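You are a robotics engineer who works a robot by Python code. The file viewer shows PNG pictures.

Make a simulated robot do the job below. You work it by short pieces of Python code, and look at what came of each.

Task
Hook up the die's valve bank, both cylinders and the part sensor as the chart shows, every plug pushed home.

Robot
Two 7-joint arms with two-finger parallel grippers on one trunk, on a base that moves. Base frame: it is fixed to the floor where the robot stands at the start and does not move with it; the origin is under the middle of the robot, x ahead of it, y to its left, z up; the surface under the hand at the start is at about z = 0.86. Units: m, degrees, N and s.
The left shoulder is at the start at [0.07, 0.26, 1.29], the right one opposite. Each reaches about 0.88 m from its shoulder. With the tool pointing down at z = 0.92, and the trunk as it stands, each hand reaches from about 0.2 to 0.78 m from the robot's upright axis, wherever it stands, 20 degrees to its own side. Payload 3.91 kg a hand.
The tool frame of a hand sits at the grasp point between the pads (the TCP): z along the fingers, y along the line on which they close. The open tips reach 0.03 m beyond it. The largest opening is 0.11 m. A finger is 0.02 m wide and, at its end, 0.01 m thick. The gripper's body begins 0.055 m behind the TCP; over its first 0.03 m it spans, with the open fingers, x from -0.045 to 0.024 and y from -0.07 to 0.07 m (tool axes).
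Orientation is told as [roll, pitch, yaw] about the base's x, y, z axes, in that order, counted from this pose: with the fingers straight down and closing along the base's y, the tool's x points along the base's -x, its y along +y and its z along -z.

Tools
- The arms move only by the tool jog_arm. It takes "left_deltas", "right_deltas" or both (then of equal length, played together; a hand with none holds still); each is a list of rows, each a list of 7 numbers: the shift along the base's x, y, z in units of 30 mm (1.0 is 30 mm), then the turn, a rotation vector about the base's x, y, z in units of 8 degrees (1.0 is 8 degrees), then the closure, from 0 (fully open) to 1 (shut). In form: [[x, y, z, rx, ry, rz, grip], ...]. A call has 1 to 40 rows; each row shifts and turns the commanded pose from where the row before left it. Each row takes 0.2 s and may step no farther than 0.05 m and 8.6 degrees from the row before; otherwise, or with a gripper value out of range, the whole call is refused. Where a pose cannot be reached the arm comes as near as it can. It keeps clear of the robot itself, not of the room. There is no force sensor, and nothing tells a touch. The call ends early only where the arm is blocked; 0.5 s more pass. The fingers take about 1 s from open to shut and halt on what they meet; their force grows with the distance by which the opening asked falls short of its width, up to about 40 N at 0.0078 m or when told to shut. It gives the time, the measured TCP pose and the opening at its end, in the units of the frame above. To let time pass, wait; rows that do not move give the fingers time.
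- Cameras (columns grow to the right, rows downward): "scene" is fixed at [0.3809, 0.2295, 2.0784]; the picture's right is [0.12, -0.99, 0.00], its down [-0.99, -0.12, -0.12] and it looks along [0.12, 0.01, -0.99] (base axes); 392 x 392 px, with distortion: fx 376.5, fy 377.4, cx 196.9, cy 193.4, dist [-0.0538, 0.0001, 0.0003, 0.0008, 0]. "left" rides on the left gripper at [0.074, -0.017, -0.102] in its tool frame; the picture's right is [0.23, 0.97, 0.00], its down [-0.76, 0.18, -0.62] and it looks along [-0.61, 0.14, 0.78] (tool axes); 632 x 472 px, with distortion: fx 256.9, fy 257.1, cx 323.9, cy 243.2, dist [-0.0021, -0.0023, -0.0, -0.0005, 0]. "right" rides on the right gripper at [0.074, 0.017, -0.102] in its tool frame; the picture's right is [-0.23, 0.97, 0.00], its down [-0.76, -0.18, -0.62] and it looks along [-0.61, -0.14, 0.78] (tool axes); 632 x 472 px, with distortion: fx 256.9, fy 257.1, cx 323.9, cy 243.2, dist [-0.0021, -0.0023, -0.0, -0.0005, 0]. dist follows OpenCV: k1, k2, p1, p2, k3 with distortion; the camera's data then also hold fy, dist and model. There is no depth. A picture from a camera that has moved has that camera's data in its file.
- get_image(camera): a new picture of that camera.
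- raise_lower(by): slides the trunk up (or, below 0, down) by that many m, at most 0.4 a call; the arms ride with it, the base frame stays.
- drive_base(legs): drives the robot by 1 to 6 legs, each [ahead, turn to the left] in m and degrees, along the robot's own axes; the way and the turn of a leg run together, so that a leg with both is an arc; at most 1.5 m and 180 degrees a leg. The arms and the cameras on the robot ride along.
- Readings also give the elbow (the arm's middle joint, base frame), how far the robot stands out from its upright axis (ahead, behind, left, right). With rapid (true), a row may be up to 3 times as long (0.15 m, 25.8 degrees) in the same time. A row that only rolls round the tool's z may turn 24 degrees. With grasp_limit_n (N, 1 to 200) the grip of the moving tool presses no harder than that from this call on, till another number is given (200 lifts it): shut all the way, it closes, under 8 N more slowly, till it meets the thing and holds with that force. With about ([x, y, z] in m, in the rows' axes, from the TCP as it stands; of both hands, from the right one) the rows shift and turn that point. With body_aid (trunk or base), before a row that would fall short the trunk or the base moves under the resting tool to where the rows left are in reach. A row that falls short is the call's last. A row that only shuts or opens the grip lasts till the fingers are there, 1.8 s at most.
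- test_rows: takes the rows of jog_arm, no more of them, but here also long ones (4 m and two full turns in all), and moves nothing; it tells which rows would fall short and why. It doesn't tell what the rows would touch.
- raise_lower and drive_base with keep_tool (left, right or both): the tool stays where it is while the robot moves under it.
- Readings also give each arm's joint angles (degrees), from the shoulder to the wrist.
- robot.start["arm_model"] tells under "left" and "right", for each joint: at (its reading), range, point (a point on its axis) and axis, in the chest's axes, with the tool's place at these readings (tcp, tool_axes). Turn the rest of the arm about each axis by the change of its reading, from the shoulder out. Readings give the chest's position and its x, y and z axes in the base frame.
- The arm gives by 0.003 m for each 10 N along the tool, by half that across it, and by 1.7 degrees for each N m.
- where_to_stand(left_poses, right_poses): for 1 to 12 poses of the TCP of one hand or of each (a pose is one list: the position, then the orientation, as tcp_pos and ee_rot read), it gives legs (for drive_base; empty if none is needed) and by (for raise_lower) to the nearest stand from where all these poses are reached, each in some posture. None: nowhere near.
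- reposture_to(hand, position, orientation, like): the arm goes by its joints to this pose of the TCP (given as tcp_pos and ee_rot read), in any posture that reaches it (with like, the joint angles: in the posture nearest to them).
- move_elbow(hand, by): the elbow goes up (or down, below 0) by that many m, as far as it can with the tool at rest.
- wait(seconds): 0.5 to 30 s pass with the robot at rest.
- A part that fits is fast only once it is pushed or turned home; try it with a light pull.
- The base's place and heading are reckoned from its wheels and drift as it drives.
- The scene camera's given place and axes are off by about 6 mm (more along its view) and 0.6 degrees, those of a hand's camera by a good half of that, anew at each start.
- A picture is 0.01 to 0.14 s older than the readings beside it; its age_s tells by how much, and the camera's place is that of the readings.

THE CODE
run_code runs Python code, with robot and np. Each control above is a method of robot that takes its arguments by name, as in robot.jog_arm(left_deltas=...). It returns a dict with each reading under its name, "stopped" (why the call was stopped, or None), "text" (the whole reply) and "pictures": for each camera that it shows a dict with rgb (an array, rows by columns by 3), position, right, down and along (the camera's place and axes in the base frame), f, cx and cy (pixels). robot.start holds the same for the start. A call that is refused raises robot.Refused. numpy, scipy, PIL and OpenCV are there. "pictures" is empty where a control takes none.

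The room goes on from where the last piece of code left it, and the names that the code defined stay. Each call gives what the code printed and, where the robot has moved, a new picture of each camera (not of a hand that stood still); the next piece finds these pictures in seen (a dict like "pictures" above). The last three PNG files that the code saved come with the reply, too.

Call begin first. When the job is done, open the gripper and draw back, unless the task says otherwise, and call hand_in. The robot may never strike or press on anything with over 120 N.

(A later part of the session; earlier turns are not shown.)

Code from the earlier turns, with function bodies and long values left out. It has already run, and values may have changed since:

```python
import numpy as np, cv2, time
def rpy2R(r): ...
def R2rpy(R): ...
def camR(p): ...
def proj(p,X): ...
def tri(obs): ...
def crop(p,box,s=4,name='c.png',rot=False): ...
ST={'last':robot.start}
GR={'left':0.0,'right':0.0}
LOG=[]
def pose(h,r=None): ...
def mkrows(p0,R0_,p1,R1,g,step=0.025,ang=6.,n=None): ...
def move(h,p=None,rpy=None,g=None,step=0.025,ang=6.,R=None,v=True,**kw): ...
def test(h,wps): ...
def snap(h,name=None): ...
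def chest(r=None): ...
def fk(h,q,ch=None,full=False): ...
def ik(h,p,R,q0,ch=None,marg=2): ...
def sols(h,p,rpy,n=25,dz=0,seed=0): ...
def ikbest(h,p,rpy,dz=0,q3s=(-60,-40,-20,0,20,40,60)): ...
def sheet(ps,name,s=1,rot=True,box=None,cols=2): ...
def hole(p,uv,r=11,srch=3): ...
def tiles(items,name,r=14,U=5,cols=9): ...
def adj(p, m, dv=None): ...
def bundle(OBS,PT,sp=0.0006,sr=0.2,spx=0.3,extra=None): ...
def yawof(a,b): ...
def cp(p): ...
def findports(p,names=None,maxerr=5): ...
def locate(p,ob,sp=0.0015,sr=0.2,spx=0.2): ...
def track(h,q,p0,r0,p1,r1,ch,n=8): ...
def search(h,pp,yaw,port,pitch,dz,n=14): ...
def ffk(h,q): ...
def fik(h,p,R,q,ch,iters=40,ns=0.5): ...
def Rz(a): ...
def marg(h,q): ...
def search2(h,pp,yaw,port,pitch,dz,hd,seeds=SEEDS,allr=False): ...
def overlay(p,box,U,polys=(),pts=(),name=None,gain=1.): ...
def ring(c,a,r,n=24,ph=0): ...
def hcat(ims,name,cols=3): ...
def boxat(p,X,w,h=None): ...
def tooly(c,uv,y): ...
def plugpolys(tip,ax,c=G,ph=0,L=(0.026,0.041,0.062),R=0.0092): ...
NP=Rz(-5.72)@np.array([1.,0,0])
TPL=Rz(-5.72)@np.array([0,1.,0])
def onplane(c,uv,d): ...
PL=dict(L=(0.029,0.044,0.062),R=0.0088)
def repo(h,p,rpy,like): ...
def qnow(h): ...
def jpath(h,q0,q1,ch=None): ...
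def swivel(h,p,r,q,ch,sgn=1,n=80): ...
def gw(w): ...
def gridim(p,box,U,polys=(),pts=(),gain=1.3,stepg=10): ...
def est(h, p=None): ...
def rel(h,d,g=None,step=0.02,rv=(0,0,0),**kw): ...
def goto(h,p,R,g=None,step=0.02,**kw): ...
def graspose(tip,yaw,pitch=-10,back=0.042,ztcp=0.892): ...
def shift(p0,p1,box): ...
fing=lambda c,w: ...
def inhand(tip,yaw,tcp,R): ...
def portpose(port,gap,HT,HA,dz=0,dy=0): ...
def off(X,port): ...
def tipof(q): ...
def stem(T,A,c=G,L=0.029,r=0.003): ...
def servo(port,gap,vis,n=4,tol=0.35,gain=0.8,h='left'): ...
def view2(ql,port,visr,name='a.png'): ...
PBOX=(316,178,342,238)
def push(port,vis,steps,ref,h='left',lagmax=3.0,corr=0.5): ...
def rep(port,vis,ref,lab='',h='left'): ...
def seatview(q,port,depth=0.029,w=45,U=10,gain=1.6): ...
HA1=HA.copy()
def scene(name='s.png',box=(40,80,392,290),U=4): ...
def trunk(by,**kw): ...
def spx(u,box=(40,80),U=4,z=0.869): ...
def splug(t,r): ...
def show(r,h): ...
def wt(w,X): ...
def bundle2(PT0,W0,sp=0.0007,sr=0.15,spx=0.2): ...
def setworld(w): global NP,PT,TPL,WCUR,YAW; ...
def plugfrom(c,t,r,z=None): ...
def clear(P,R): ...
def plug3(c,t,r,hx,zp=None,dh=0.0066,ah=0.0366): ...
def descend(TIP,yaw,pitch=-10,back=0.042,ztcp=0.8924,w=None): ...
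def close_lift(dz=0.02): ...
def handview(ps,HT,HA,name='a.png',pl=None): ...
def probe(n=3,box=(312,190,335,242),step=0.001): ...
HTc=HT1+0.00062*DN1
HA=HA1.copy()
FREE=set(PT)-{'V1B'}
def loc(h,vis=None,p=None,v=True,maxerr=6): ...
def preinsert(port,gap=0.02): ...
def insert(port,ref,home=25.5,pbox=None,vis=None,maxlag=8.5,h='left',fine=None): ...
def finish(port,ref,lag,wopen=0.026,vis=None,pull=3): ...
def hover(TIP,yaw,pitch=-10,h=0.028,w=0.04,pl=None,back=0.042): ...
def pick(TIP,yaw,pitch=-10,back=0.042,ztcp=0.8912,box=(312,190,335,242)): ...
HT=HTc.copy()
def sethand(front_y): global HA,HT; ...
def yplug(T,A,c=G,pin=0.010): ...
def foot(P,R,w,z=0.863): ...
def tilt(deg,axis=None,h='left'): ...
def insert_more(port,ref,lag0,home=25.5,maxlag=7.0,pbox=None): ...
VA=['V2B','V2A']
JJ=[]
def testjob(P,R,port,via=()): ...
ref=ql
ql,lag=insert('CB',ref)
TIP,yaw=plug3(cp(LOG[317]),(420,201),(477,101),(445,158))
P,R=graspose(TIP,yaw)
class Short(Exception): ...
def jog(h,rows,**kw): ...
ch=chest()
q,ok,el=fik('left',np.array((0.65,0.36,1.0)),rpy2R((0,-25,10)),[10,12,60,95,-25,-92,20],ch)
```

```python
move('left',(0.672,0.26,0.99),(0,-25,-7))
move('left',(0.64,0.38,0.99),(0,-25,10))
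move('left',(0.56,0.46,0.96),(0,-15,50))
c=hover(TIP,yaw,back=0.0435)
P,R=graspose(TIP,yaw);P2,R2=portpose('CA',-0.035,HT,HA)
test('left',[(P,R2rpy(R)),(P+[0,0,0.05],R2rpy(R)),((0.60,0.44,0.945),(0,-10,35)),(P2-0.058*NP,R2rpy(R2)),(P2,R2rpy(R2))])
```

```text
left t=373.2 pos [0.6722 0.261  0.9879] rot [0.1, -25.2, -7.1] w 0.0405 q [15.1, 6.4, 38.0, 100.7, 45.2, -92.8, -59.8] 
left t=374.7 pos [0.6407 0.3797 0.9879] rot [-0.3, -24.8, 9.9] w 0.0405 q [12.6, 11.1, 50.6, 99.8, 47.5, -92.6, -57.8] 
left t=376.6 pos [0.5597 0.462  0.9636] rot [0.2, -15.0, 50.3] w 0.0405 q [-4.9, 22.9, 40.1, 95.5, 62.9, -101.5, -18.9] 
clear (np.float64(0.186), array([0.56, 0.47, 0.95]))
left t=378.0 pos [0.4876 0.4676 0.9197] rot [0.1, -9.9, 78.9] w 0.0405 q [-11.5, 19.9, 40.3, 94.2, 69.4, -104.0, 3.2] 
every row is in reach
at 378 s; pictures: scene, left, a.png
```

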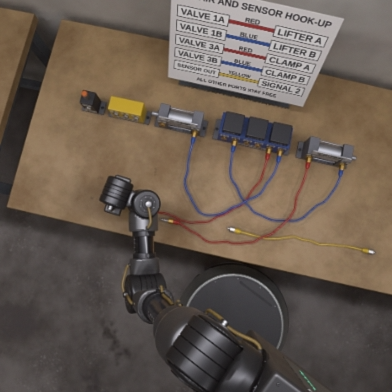

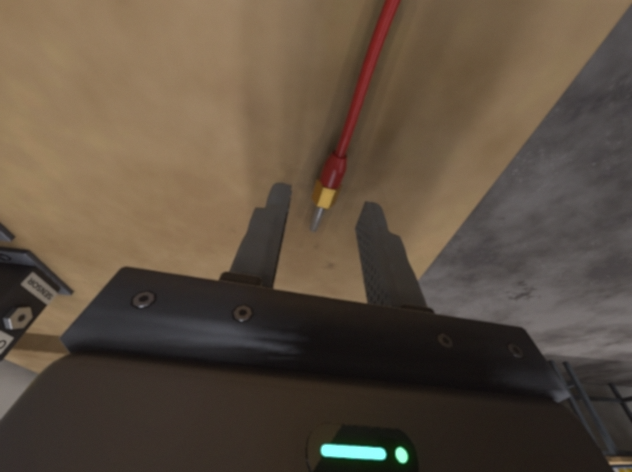

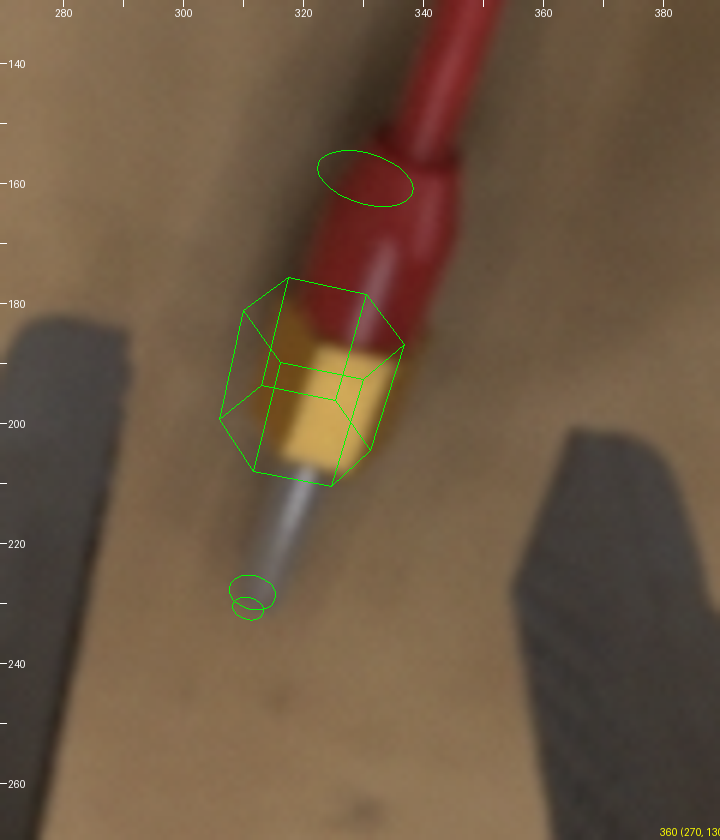

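```python
TIP,yaw=plug3(c,(313.5,229.5),(339.3,154),(325.7,197.3))
P,R=graspose(TIP,yaw,back=0.0435)
pp=P+[0.005,0.01,0.06];rp=(0,-18,yaw);move('left',pp,rp)
ch=chest();q,ok,el=fik('left',pp,rpy2R(rp),[-4,10,64,94,0,-94,40],ch,ns=0);print(q.round(),ok,el,jpath('left',qnow('left'),q))
repo('left',pp,rp,q)
P2,R2=portpose('CA',-0.035,HT,HA)
test('left',[(P,R2rpy(R)),(P+[0,0,0.05],R2rpy(R)),((0.60,0.44,0.945),(0,-10,35)),(P2-0.058*NP,R2rpy(R2)),(P2,R2rpy(R2))])
c=hover(TIP,yaw,back=0.0435)
```

```text
tip [0.4975 0.5146 0.8685] yaw 76.7 len 0.0644
tip via hex [0.4978 0.514  0.8685]
left t=378.9 pos [0.4927 0.4792 0.9524] rot [0.3, -18.0, 76.6] w 0.0405 q [-18.2, 23.4, 34.9, 102.1, 63.9, -102.8, 15.5] 
[-10.  11.  59. 106.   3. -99.  48.] True [0.2046 0.2946 1.0559] {'dev': np.float64(0.009), 'sink': np.float64(0.0), 'lo': array([0.49, 0.48, 0.95]), 'hi': array([0.5 , 0.48, 0.96])}
left t=380.8 pos [0.4916 0.4776 0.9524] rot [0.2, -17.9, 76.7] w 0.0405 q [-10.5, 11.2, 58.5, 106.1, 4.3, -98.8, 47.2] 
[0.2023, 0.2955, 1.0575]
every row is in reach
clear (np.float64(0.189), array([0.557, 0.466, 0.95 ]))
left t=382.4 pos [0.4858 0.468  0.9192] rot [-0.3, -10.2, 76.8] w 0.0405 q [-4.4, 8.3, 65.6, 100.5, 4.3, -98.7, 38.7]
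at 382 s; pictures: scene, a.png
```

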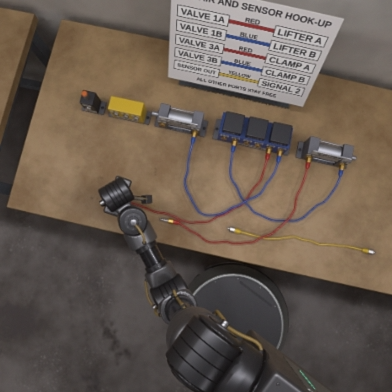

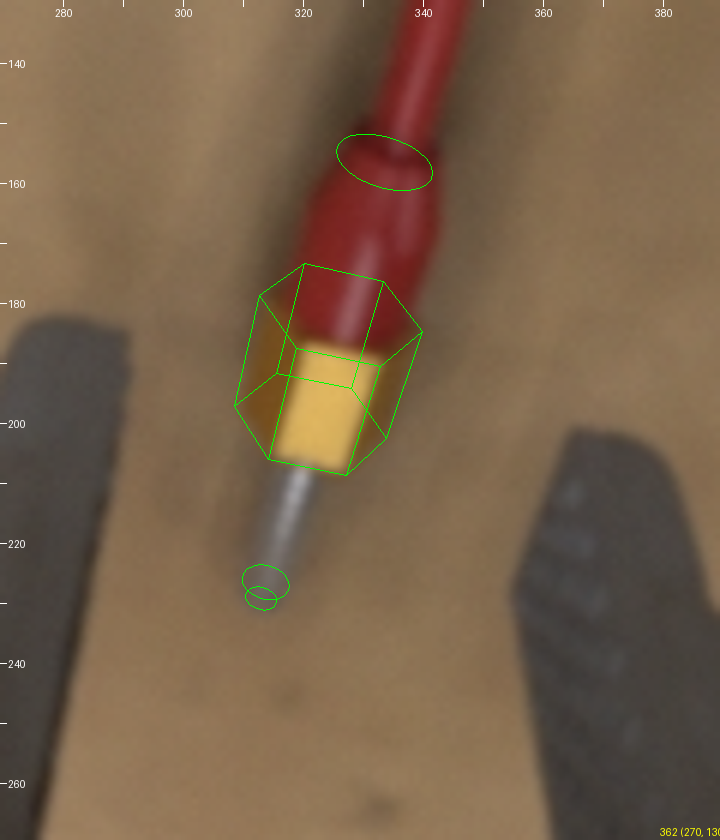

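```python
pd=pick(TIP,yaw,back=0.0435,ztcp=0.8915)
pa,pb,pc=close_lift()
handview([pa,pb,pc],HTc,HA1)
```

```text
left t=383.2 pos [0.487  0.4682 0.8994] rot [0.3, -10.0, 76.6] w 0.0405 q [-4.5, 8.2, 64.9, 97.1, 4.4, -95.6, 39.1] 
left t=384.8 pos [0.4855 0.4694 0.8919] rot [0.2, -10.1, 76.6] w 0.0405 q [-4.4, 8.0, 65.2, 95.7, 4.4, -93.9, 38.8] 
at [0.4852 0.4692 0.8913] target [0.4856 0.4681 0.8915]
down [0.4853 0.4691 0.8914] (array([0.07, 0.06]), 0.999)
down [0.4851 0.4687 0.8915] (array([-0.04,  0.58]), 0.995)
down [0.485  0.4688 0.8915] (array([-0.02,  0.58]), 0.995)
down [0.4851 0.4687 0.8915] (array([-0.03,  0.62]), 0.995)
left t=389.4 pos [0.484  0.4691 0.8917] rot [0.1, -10.1, 76.9] w 0.0152 q [-4.4, 7.8, 65.3, 95.8, 4.5, -93.8, 38.7] 
left t=390.5 pos [0.4875 0.4708 0.9083] rot [0.1, -10.0, 76.8] w 0.0152 q [-4.4, 8.2, 65.4, 98.5, 4.6, -96.9, 38.5] 
vs first grasp (array([ 0.4, -0.2]), 0.985) lift slip (array([0.09, 0.04]), 0.992)
at 391 s; pictures: scene, left, a.png
```

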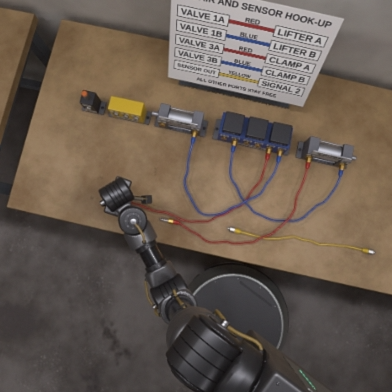

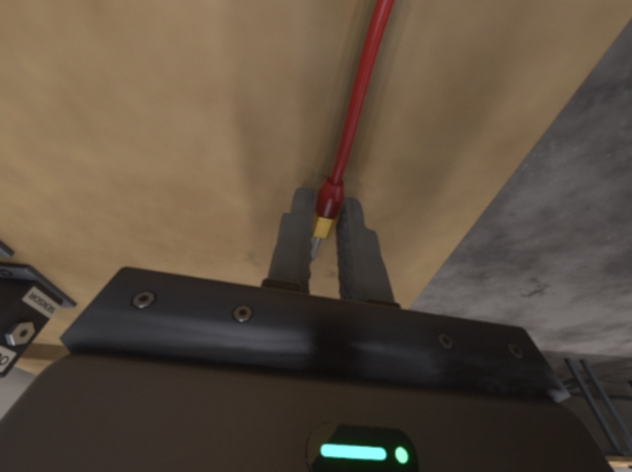

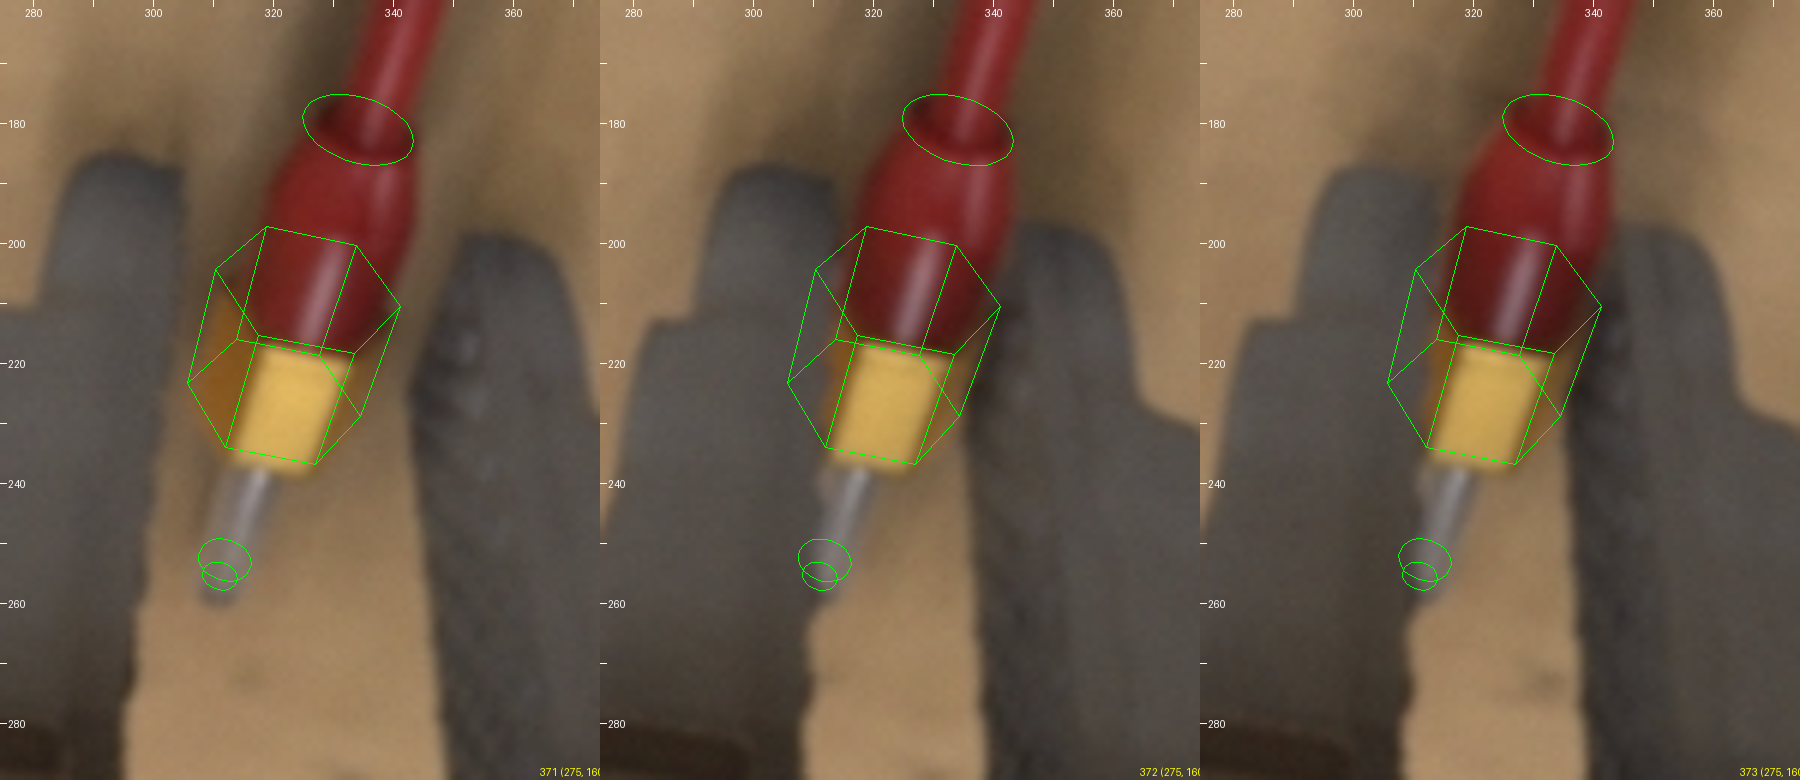

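```python
sethand(237.3)
move('left',(0.50,0.465,0.945),(0,-10,70))
move('left',(0.585,0.42,0.95),(0,-10,35))
move('left',(0.64,0.38,0.94),(0,-10,5))
ql=preinsert('CA',gap=0.018);view2(ql,'CA',None);ref=ql
```

```text
left t=391.4 pos [0.4997 0.4638 0.9428] rot [0.1, -10.0, 69.9] w 0.0152 q [-2.8, 9.6, 65.9, 102.9, 2.3, -102.3, 33.3] 
left t=393.0 pos [0.5825 0.4217 0.9532] rot [-0.1, -10.0, 35.2] w 0.0152 q [7.2, 11.8, 64.1, 97.0, -8.6, -100.7, 9.9] 
left t=394.7 pos [0.6428 0.3777 0.9381] rot [0.3, -10.1, 4.9] w 0.0152 q [14.2, 13.4, 62.5, 86.9, -19.1, -96.6, -8.7] 
left t=395.8 pos [0.6707 0.3677 0.9363] rot [-0.2, -10.0, -7.2] w 0.0152 q [17.8, 15.8, 62.4, 80.3, -23.6, -95.1, -16.4] 
left loc ['S1', 'S2', 'S3'] dv mm [ 2.1 -1.4 -0.8] deg [-0.09  0.01 -0.1 ] maxres 0.12
tip [-12.21   0.19  -0.29] yaw -7.15 pitch -0.15 4
tip [-4.39 -0.7  -0.12] yaw -7.17 pitch -0.18 4
tip [-5.38  0.15 -0.53] yaw -7.15 pitch -0.16 4
tip [-4.4   0.15  0.39] yaw -7.19 pitch -0.17 4
tip [-4.61  0.21 -0.43]
['S1', 'S2', 'S3'] 0.11132472937362232
at 400 s; pictures: scene, left, a.png
```

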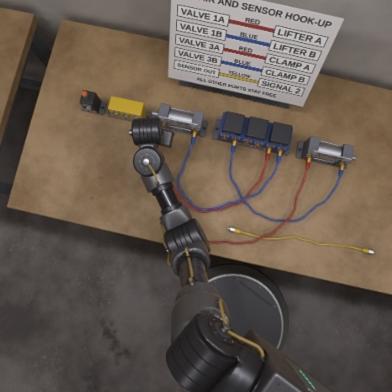

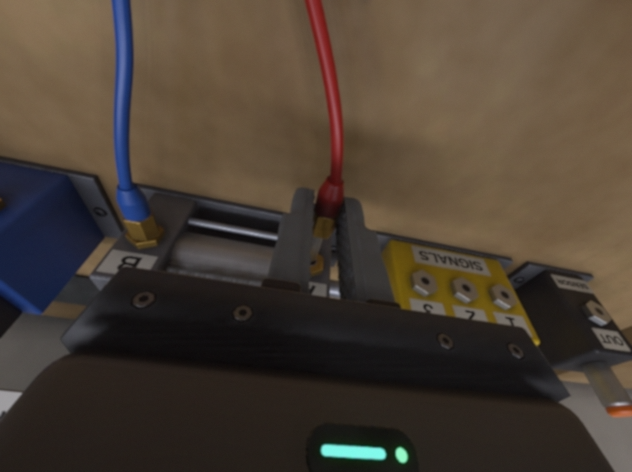

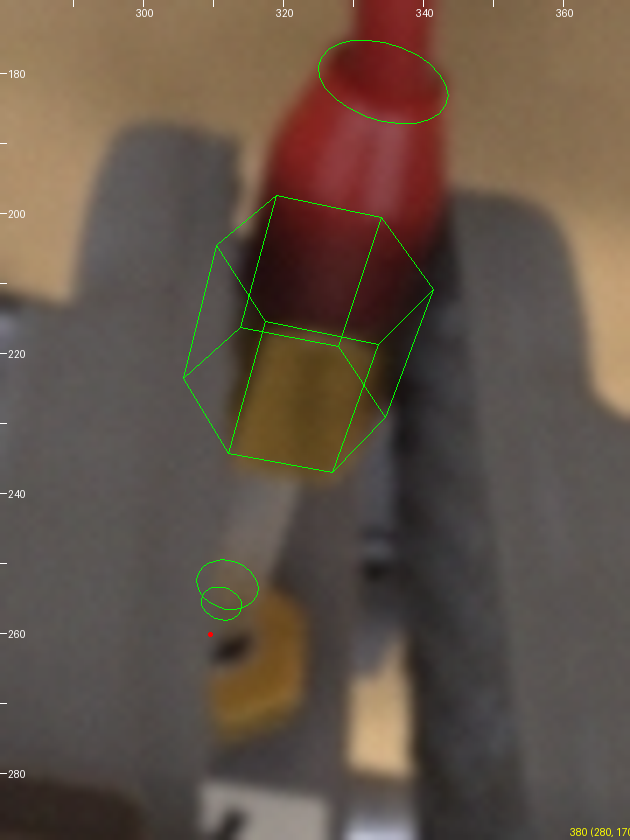

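```python
def insert(port,ref,home=25.5,pbox=None,vis=None,maxlag=8.5,h='left'):
    pbox=pbox or PBOX;q=loc(h,vis,v=False);o0=off(tipof(q)[0],port);o=o0;cmd=0;stall=0
    for i in range(30):
        s=2.5 if o[0]<home-3 else 1.5
        r=rel(h,s/1000*NP);cmd+=s;prev=o[0]
        q=loc(h,vis,v=False,maxerr=7);T,A=tipof(q);o=off(T,port);lag=cmd-(o[0]-o0[0]);sl=shift(ref,q,pbox)
        print('cmd %.1f'%cmd,'tip',o,'lag %.1f'%lag,'yaw %.2f pitch %.2f'%(np.degrees(np.arctan2(A[1],A[0])),np.degrees(np.arcsin(A[2]))),'slip',sl,len(q['ob']),'%.2f'%q['res'])
        stall=stall+1 if (o[0]-prev<0.35 and o[0]>home) else 0
        lim=2.5 if o[0]<3 else maxlag-1 if o[0]>home else 6.5
        if lag>lim or stall>=3 or np.abs(sl[0]).max()>2.5: break
    return q,lag
rel('left',-0.0005*TPL+[0,0,0.0002])
ql,lag=insert('CA',ref);view2(ql,'CA',None)
```

```text
cmd 2.5 tip [-2.9   0.03  0.86] lag 0.9 yaw -7.21 pitch -0.15 slip (array([-0.03,  0.02]), 0.996) 4 0.15
cmd 5.0 tip [-0.06 -0.17 -0.05] lag 0.6 yaw -7.11 pitch -0.13 slip (array([-0.03,  0.02]), 0.997) 4 0.12
cmd 7.5 tip [ 2.47  0.35 -0.51] lag 0.5 yaw -7.13 pitch -0.14 slip (array([-0.06,  0.08]), 0.994) 4 0.11
cmd 10.0 tip [ 4.4   0.18 -0.16] lag 1.1 yaw -7.20 pitch -0.27 slip (array([-0.07,  0.01]), 0.994) 4 0.13
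cmd 12.5 tip [ 6.81  0.15 -0.44] lag 1.2 yaw -7.05 pitch 0.00 slip (array([-0.02,  0.05]), 0.993) 4 0.13
cmd 15.0 tip [ 8.81  0.32 -0.59] lag 1.7 yaw -7.01 pitch -0.20 slip (array([-0.06,  0.1 ]), 0.99) 4 0.12
cmd 17.5 tip [11.82  0.4  -0.54] lag 1.2 yaw -7.14 pitch -0.16 slip (array([-0.08,  0.07]), 0.986) 3 0.14
cmd 20.0 tip [14.02  0.49 -0.74] lag 1.5 yaw -7.04 pitch -0.27 slip (array([-0.12,  0.06]), 0.981) 4 0.11
cmd 22.5 tip [15.5   0.25 -0.39] lag 2.5 yaw -7.17 pitch -0.41 slip (array([-0.2 ,  0.03]), 0.973) 3 0.11
cmd 25.0 tip [16.53  0.44 -0.65] lag 4.0 yaw -7.17 pitch -0.61 slip (array([-0.22,  0.01]), 0.971) 3 0.15
cmd 27.5 tip [16.95  0.29 -0.48] lag 6.1 yaw -7.18 pitch -0.59 slip (array([-0.22, -0.08]), 0.97) 3 0.16
cmd 30.0 tip [20.91  0.49 -0.66] lag 4.6 yaw -7.17 pitch -0.50 slip (array([-0.29, -0.1 ]), 0.948) 3 0.11
cmd 32.5 tip [23.09  0.29 -0.43] lag 4.9 yaw -7.12 pitch -0.49 slip (array([-0.38, -0.15]), 0.924) 3 0.10
cmd 34.0 tip [23.35  0.28 -0.43] lag 6.1 yaw -7.12 pitch -0.46 slip (array([-0.37, -0.2 ]), 0.923) 3 0.12
cmd 35.5 tip [26.43  0.66 -0.92] lag 4.6 yaw -7.06 pitch -0.55 slip (array([-0.34, -0.36]), 0.89) 3 0.14
cmd 37.0 tip [27.28  0.29 -0.47] lag 5.2 yaw -7.12 pitch -0.34 slip (array([-0.34, -0.48]), 0.852) 3 0.16
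cmd 38.5 tip [27.29  0.3  -0.51] lag 6.7 yaw -7.13 pitch -0.40 slip (array([-0.33, -0.45]), 0.85) 3 0.18
cmd 40.0 tip [27.39  0.34 -0.61] lag 8.1 yaw -7.12 pitch -0.68 slip (array([-0.42, -0.34]), 0.847) 3 0.16
at 411 s; pictures: scene, left, a.png
```

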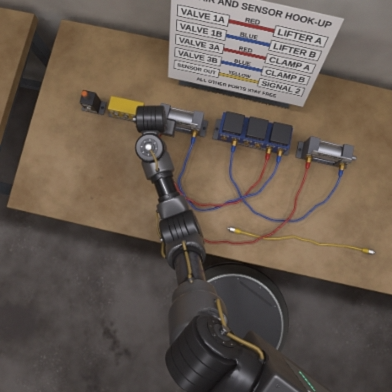

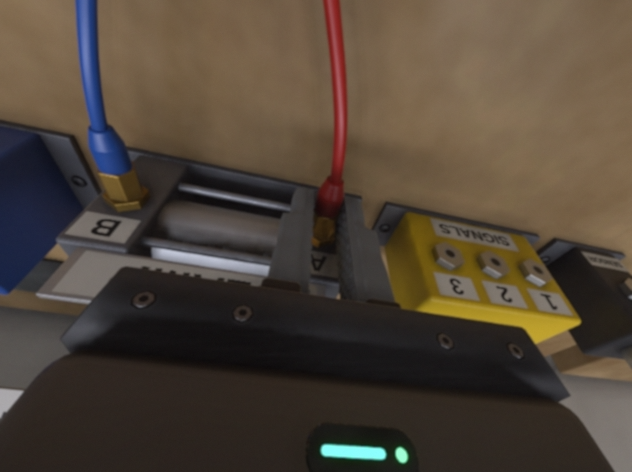

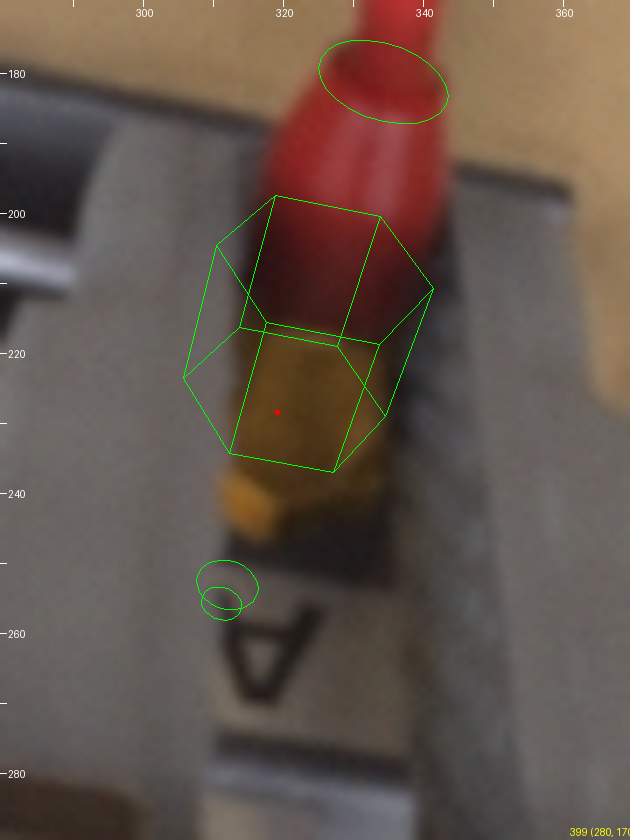

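```python
def finish(port,ref,lag,wopen=0.026,vis=None,pull=3,tl=-10):
    for d in [-lag,-pull,pull]:
        rel('left',d/1000*NP,step=0.005);q=rep(port,vis,ref,'%.1f'%d)
    r=jog('left',[[0,0,0,0,0,0,gw(wopen)]]);show(r,'left')
    r=rel('left',-0.004*NP+[0,0,0.014],step=0.006);r=rel('left',-0.025*NP+[0,0,0.036],step=0.012,rv=tl*TPL);show(r,'left')
    FREE.discard(port)
finish('CA',ref,lag)
q=loc('left');hcat([seatview(q,'CA',0.028,w=35),seatview(q,'CB',0.028,w=35)],'b.png')
n,a,y,port=JJ[2];a=a+[0,-0.008,0];P,R=graspose(a,y)
test('left',[((0.58,0.38,0.98),(0,-22,40)),(P+[0,0,0.055],(0,-15,y)),(P,R2rpy(R))])
```

```text
-8.1 tip [27.55  0.42 -0.49] yaw -7.08 pitch 0.02 slip (array([-0.38, -0.31]), 0.848) 3 0.0152 
-3.0 tip [27.35  0.35 -0.33] yaw -7.10 pitch 0.46 slip (array([-0.35, -0.41]), 0.851) 3 0.0152 
3.0 tip [27.29  0.3  -0.37] yaw -7.04 pitch 0.05 slip (array([-0.34, -0.39]), 0.853) 3 0.0152 
left t=413.7 pos [0.7126 0.3622 0.9356] rot [0.3, -10.3, -7.1] w 0.0264 q [20.4, 21.0, 55.3, 70.5, -20.6, -90.3, -13.3] 
left t=416.1 pos [0.6835 0.3646 0.9839] rot [0.0, -20.2, -7.1] w 0.0264 q [22.5, 12.1, 69.7, 89.8, -25.8, -95.4, -21.7] 
left loc ['OUT', 'S1', 'S2', 'S3', 'V1A'] dv mm [ 1.6 -1.2 -0.6] deg [ 0.03 -0.03 -0.08] maxres 0.10
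every row is in reach
at 416 s; pictures: scene, left, b.png
```

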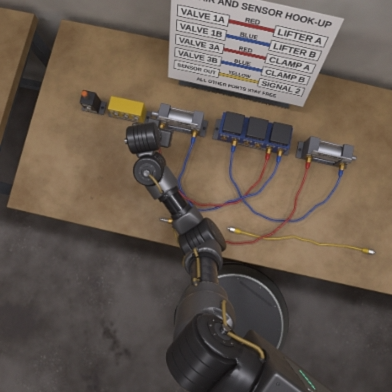

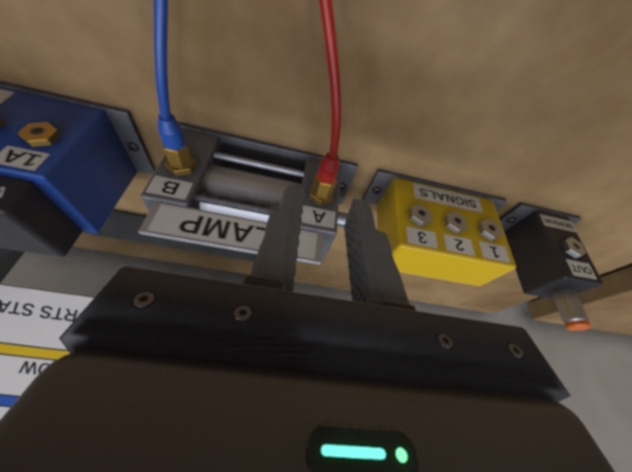

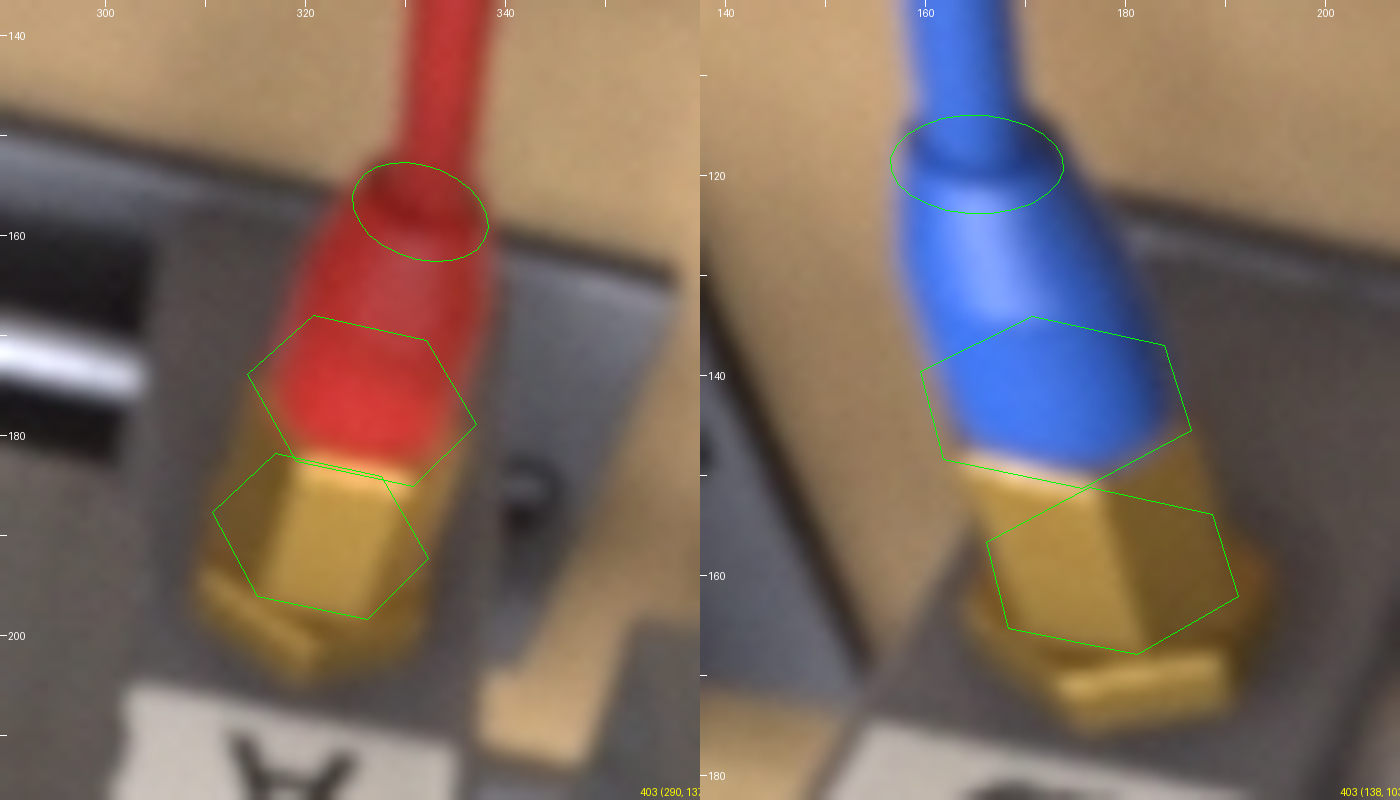

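```python
move('left',(0.58,0.38,0.98),(0,-22,40),g=gw(0.04))
move('left',P+[0,0,0.045],(0,-15,y));hv=snap('left')
gridim(cp(hv),(260,110,400,260),6,plugpolys(a,Rz(y)[:,0],**PL)).save('a.png');print(ST['last']['left_elbow'])
```

```text
left t=418.1 pos [0.5821 0.3819 0.981 ] rot [0.3, -22.0, 40.0] w 0.0404 q [-1.3, 9.2, 52.4, 110.0, -9.7, -95.9, 29.5] 
left t=420.4 pos [0.4332 0.294  0.9366] rot [-0.3, -15.0, 83.3] w 0.0404 q [-21.7, 5.1, 29.8, 124.0, -0.8, -106.5, 88.8] 
[0.1228, 0.2856, 1.063]
at 420 s; pictures: scene, left, a.png
```

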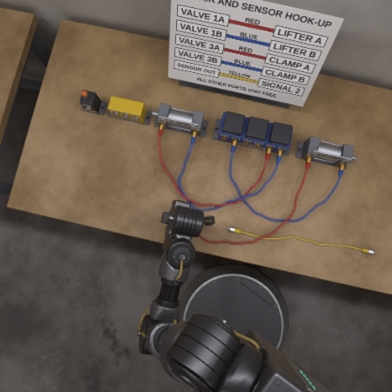

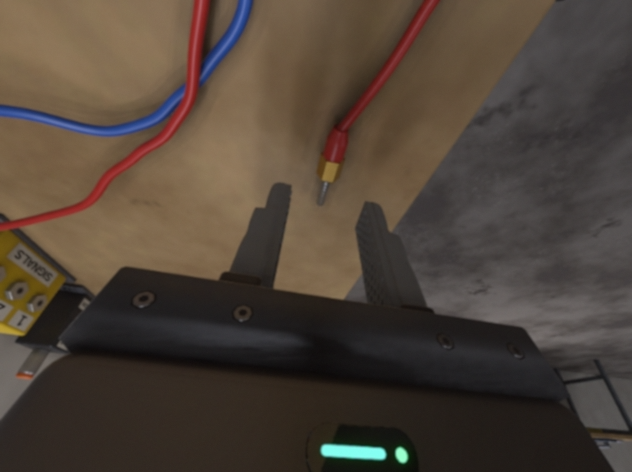

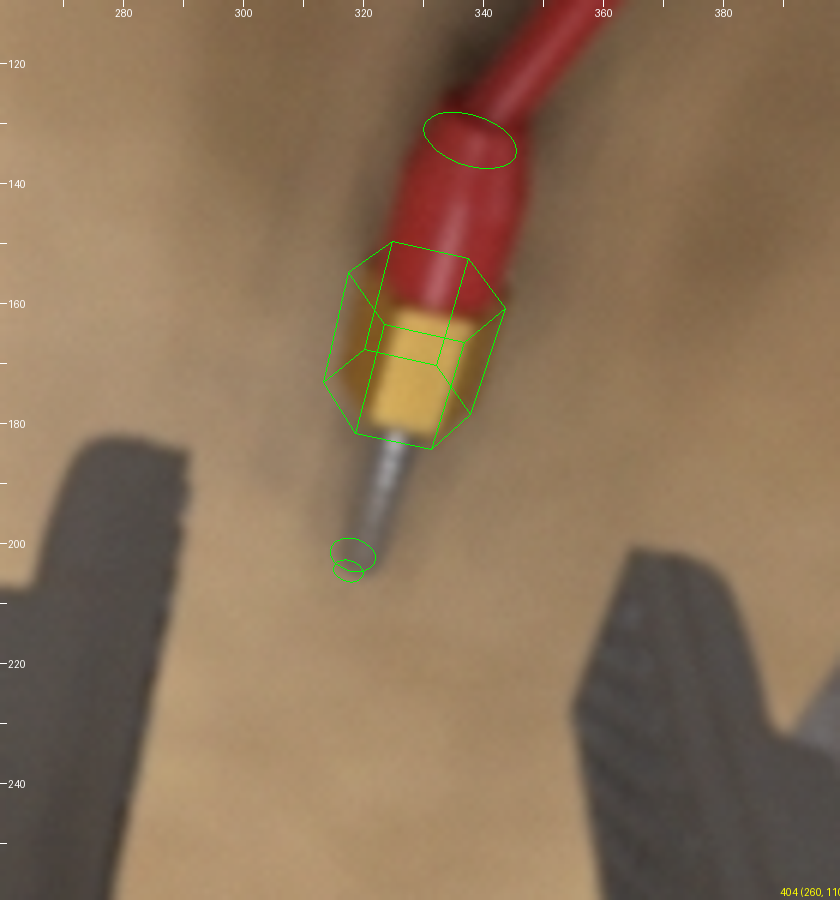

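```python
TIP,yaw=plug3(cp(hv),(320,203),(339.5,128),(329.7,171.5))
P,R=graspose(TIP,yaw,back=0.0435);P2,R2=portpose('V1A',-0.035,HT,HA)
test('left',[(P+[0,0,0.028],R2rpy(R)),(P,R2rpy(R)),(P+[0,0,0.02],R2rpy(R)),(P+[0.01,0,0.07],(0,-18,yaw-5)),((0.53,0.24,0.97),(0,-22,45)),((0.62,0.18,0.955),(0,-18,5)),(P2-0.055*NP,R2rpy(R2)),(P2,R2rpy(R2))])
c=hover(TIP,yaw,back=0.0435,h=0.02)
```

```text
tip [0.4359 0.3385 0.8685] yaw 84.7 len 0.0632
tip via hex [0.4357 0.3389 0.8685]
every row is in reach
clear (np.float64(0.222), array([0.496, 0.247, 0.972]))
left t=421.5 pos [0.4286 0.2905 0.9126] rot [-0.2, -10.3, 84.9] w 0.0404 q [-19.3, 0.0, 34.4, 120.1, 2.8, -102.6, 80.7]
at 421 s; pictures: scene, left, a.png
```

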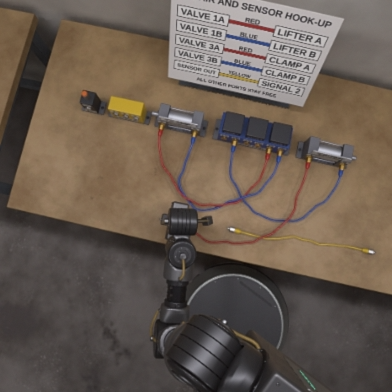

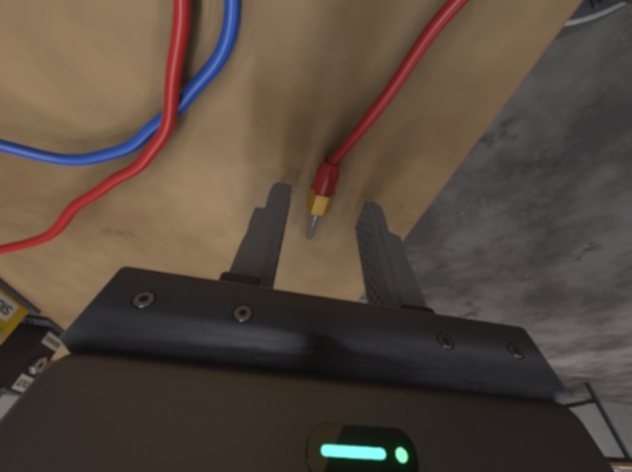

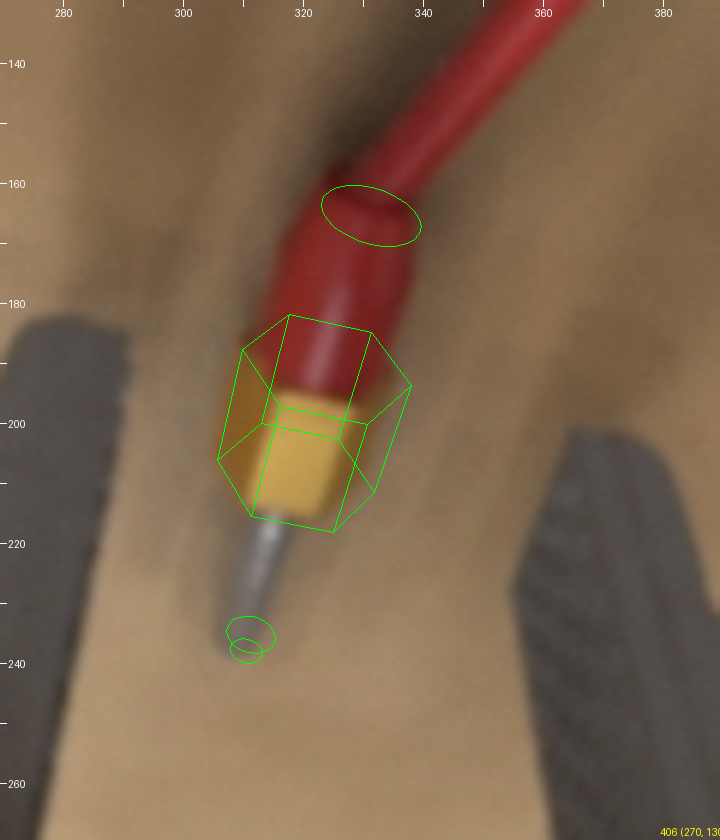

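```python
TIP,yaw=plug3(c,(308.7,236.5),(330,161.5),(319.5,205.3))
pd=pick(TIP,yaw,back=0.0435,ztcp=0.8915)
pa,pb,pc=close_lift()
handview([pa,pb,pc],HTc,HA1)
```

```text
tip [0.4372 0.3375 0.8685] yaw 84.5 len 0.0629
tip via hex [0.4369 0.3378 0.8685]
left t=422.2 pos [0.4314 0.2913 0.8999] rot [0.4, -10.2, 84.3] w 0.0404 q [-19.0, 0.2, 34.0, 117.7, 2.6, -101.1, 80.7] 
left t=423.6 pos [0.4316 0.2907 0.8918] rot [0.4, -10.2, 84.3] w 0.0404 q [-19.0, 0.1, 34.0, 116.1, 2.7, -99.4, 80.5] 
at [0.431  0.2905 0.8912] target [0.4309 0.2906 0.8915]
down [0.4308 0.2906 0.8911] (array([-0.32, -0.32]), 0.993)
down [0.4309 0.2906 0.8912] (array([-0.16, -0.25]), 0.996)
left t=426.6 pos [0.4332 0.2918 0.8926] rot [0.3, -10.0, 84.3] w 0.0153 q [-18.8, 0.0, 34.3, 116.0, 2.8, -99.4, 80.1] 
left t=427.6 pos [0.4333 0.2921 0.9097] rot [0.4, -10.0, 84.4] w 0.0153 q [-18.7, 0.2, 34.7, 119.2, 3.0, -102.8, 79.6] 
vs first grasp (array([-0.7 ,  0.64]), 0.968) lift slip (array([0.21, 0.04]), 0.96)
at 428 s; pictures: scene, left, a.png
```

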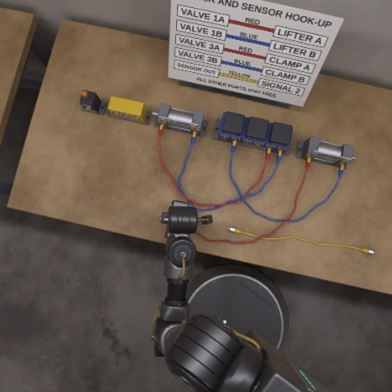

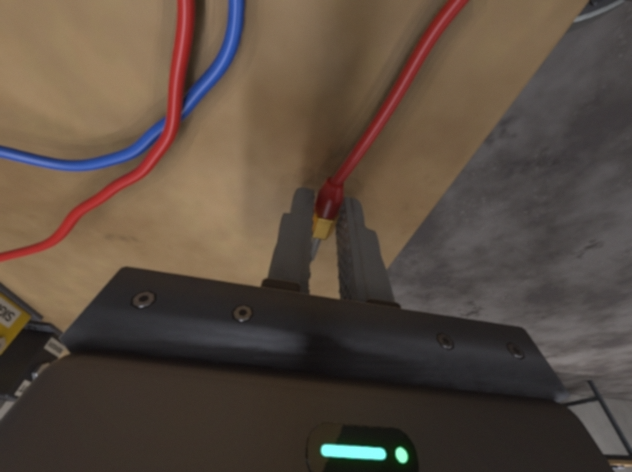

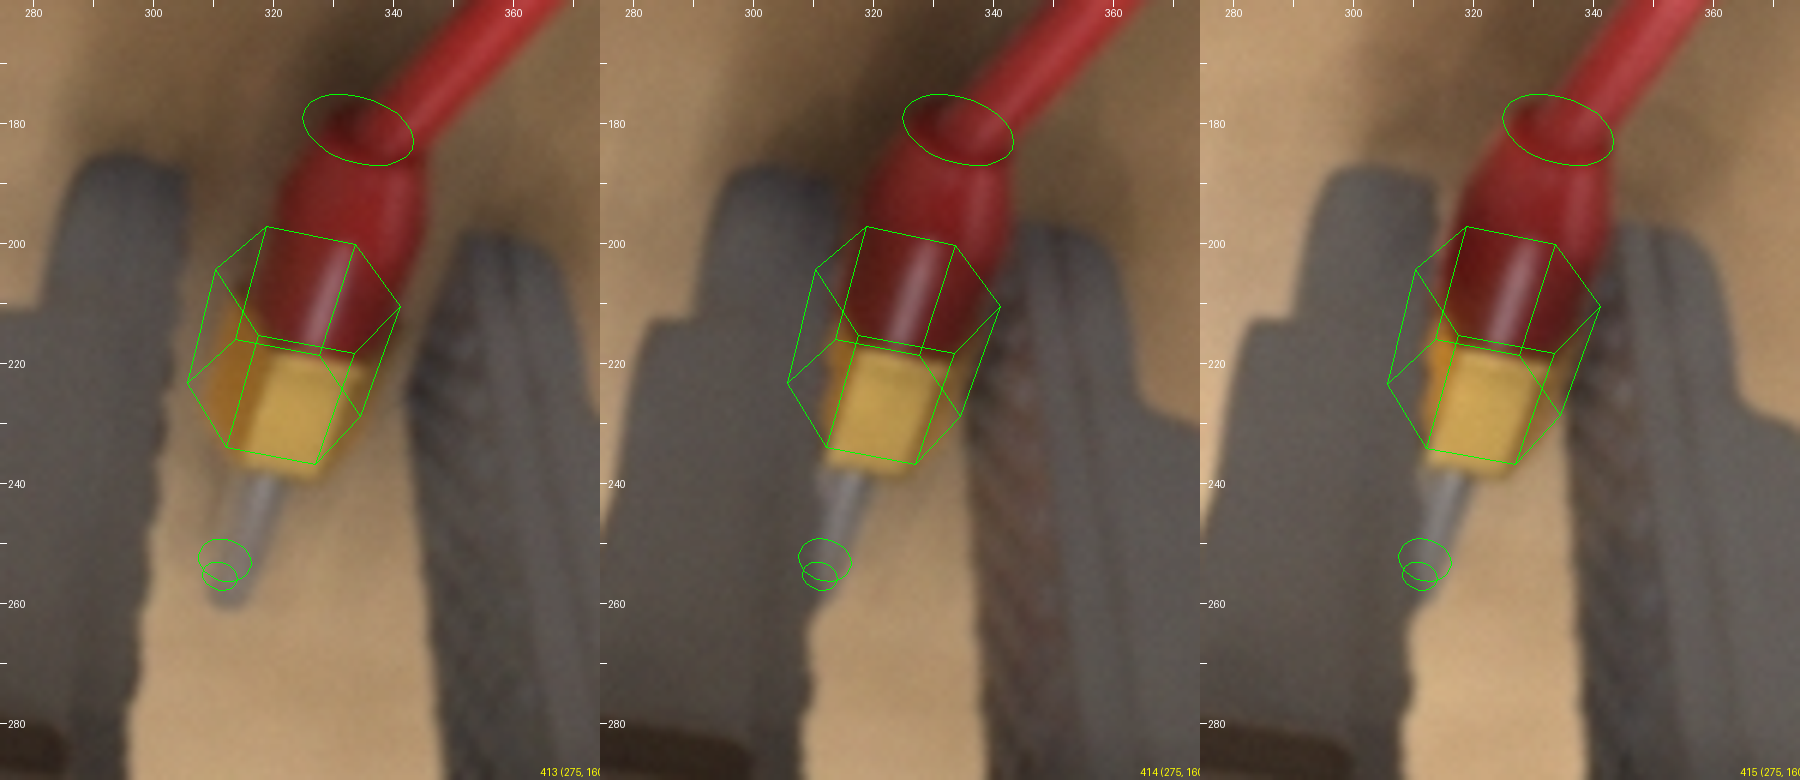

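```python
sethand(238.1)
move('left',P+[0.01,0,0.07],(0,-18,yaw-5))
move('left',(0.53,0.24,0.97),(0,-22,45))
move('left',(0.62,0.18,0.955),(0,-18,5))
ql=preinsert('V1A',gap=0.018);view2(ql,'V1A',None);ref=ql
```

```text
left t=428.6 pos [0.4405 0.2916 0.962 ] rot [-0.1, -18.1, 79.3] w 0.0153 q [-21.2, 7.8, 28.2, 127.4, -4.7, -110.4, 90.7] 
left t=430.3 pos [0.5315 0.239  0.9687] rot [0.0, -21.5, 45.3] w 0.0153 q [-11.6, 12.3, 22.0, 121.1, -11.6, -103.0, 69.2] 
left t=432.3 pos [0.6174 0.1809 0.9536] rot [0.1, -18.3, 4.7] w 0.0153 q [5.3, 2.4, 34.6, 106.7, -19.9, -94.4, 20.7] 
left t=433.3 pos [0.6453 0.1679 0.9341] rot [-0.2, -10.3, -7.0] w 0.0153 q [13.5, 3.3, 38.1, 94.4, -23.7, -97.7, 9.0] 
left loc ['V2A', 'V2B'] dv mm [ 0.8 -0.9  0.2] deg [-0.02 -0.01  0.04] maxres 0.06
tip [-11.26   0.34   0.9 ] yaw -6.99 pitch 0.10 2
tip [-4.09  0.01  0.24] yaw -7.02 pitch 0.18 2
['V2A', 'V2B'] 0.048441167319143046
at 435 s; pictures: scene, left, a.png
```

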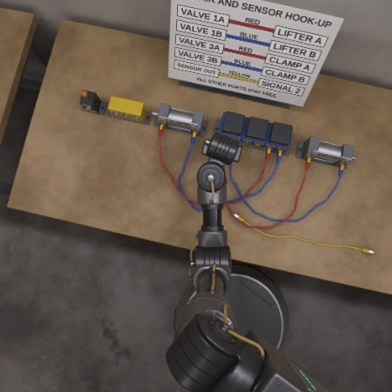

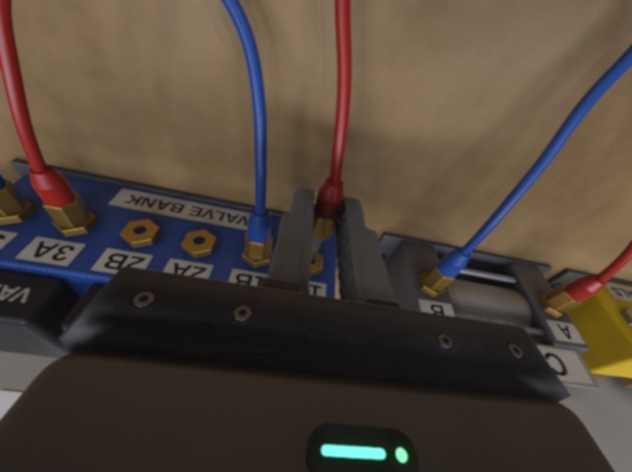

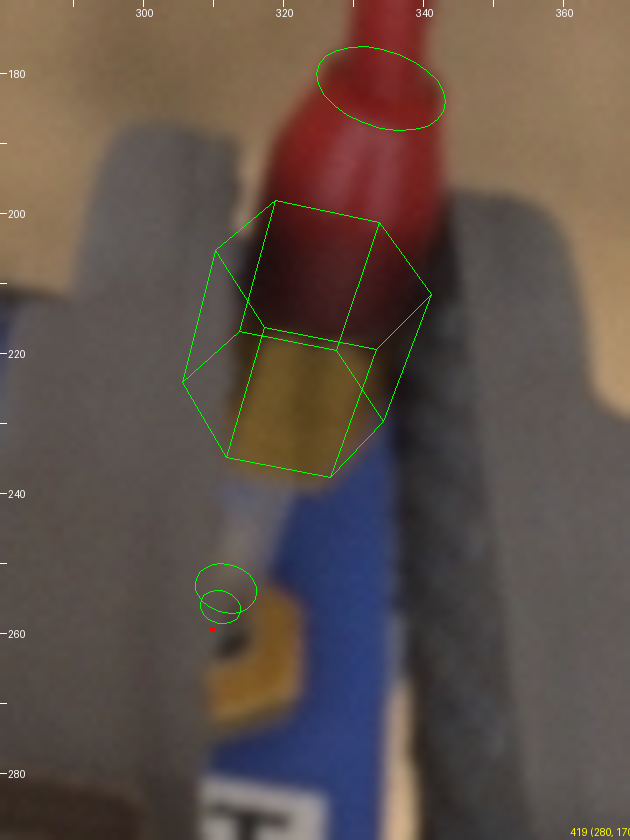

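```python
ql,lag=insert('V1A',ref,vis=VA);view2(ql,'V1A',None)
```

```text
cmd 2.5 tip [-2.04  0.02  0.55] lag 0.5 yaw -7.04 pitch 0.02 slip (array([-0.01,  0.01]), 0.997) 2 0.07
cmd 5.0 tip [ 0.61 -0.29  0.03] lag 0.3 yaw -6.97 pitch 0.06 slip (array([0.02, 0.08]), 0.995) 2 0.03
cmd 7.5 tip [ 3.36 -0.38  0.12] lag 0.1 yaw -7.01 pitch -0.03 slip (array([0.07, 0.12]), 0.992) 2 0.03
cmd 10.0 tip [ 5.16 -0.25  0.41] lag 0.8 yaw -6.84 pitch -0.14 slip (array([0.03, 0.09]), 0.992) 2 0.01
cmd 12.5 tip [ 6.7  -0.01  0.31] lag 1.7 yaw -6.83 pitch -0.01 slip (array([0.03, 0.16]), 0.989) 2 0.04
cmd 15.0 tip [ 8.57 -0.09  0.21] lag 2.4 yaw -6.88 pitch -0.12 slip (array([0.05, 0.18]), 0.986) 2 0.04
cmd 17.5 tip [12.07 -0.01  0.28] lag 1.4 yaw -6.88 pitch -0.10 slip (array([0.02, 0.26]), 0.976) 2 0.06
cmd 20.0 tip [14.23 -0.05  0.24] lag 1.7 yaw -6.87 pitch -0.29 slip (array([-0.07,  0.21]), 0.971) 2 0.02
cmd 22.5 tip [15.16 -0.11  0.15] lag 3.3 yaw -7.20 pitch -0.32 slip (array([-0.06,  0.12]), 0.971) 2 0.04
cmd 25.0 tip [16.11 -0.08  0.13] lag 4.8 yaw -7.07 pitch -0.68 slip (array([-0.08,  0.11]), 0.963) 2 0.04
cmd 27.5 tip [16.79 -0.05  0.23] lag 6.6 yaw -7.17 pitch -0.69 slip (array([-0.13,  0.08]), 0.963) 2 0.06
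at 441 s; pictures: scene, left, a.png
```

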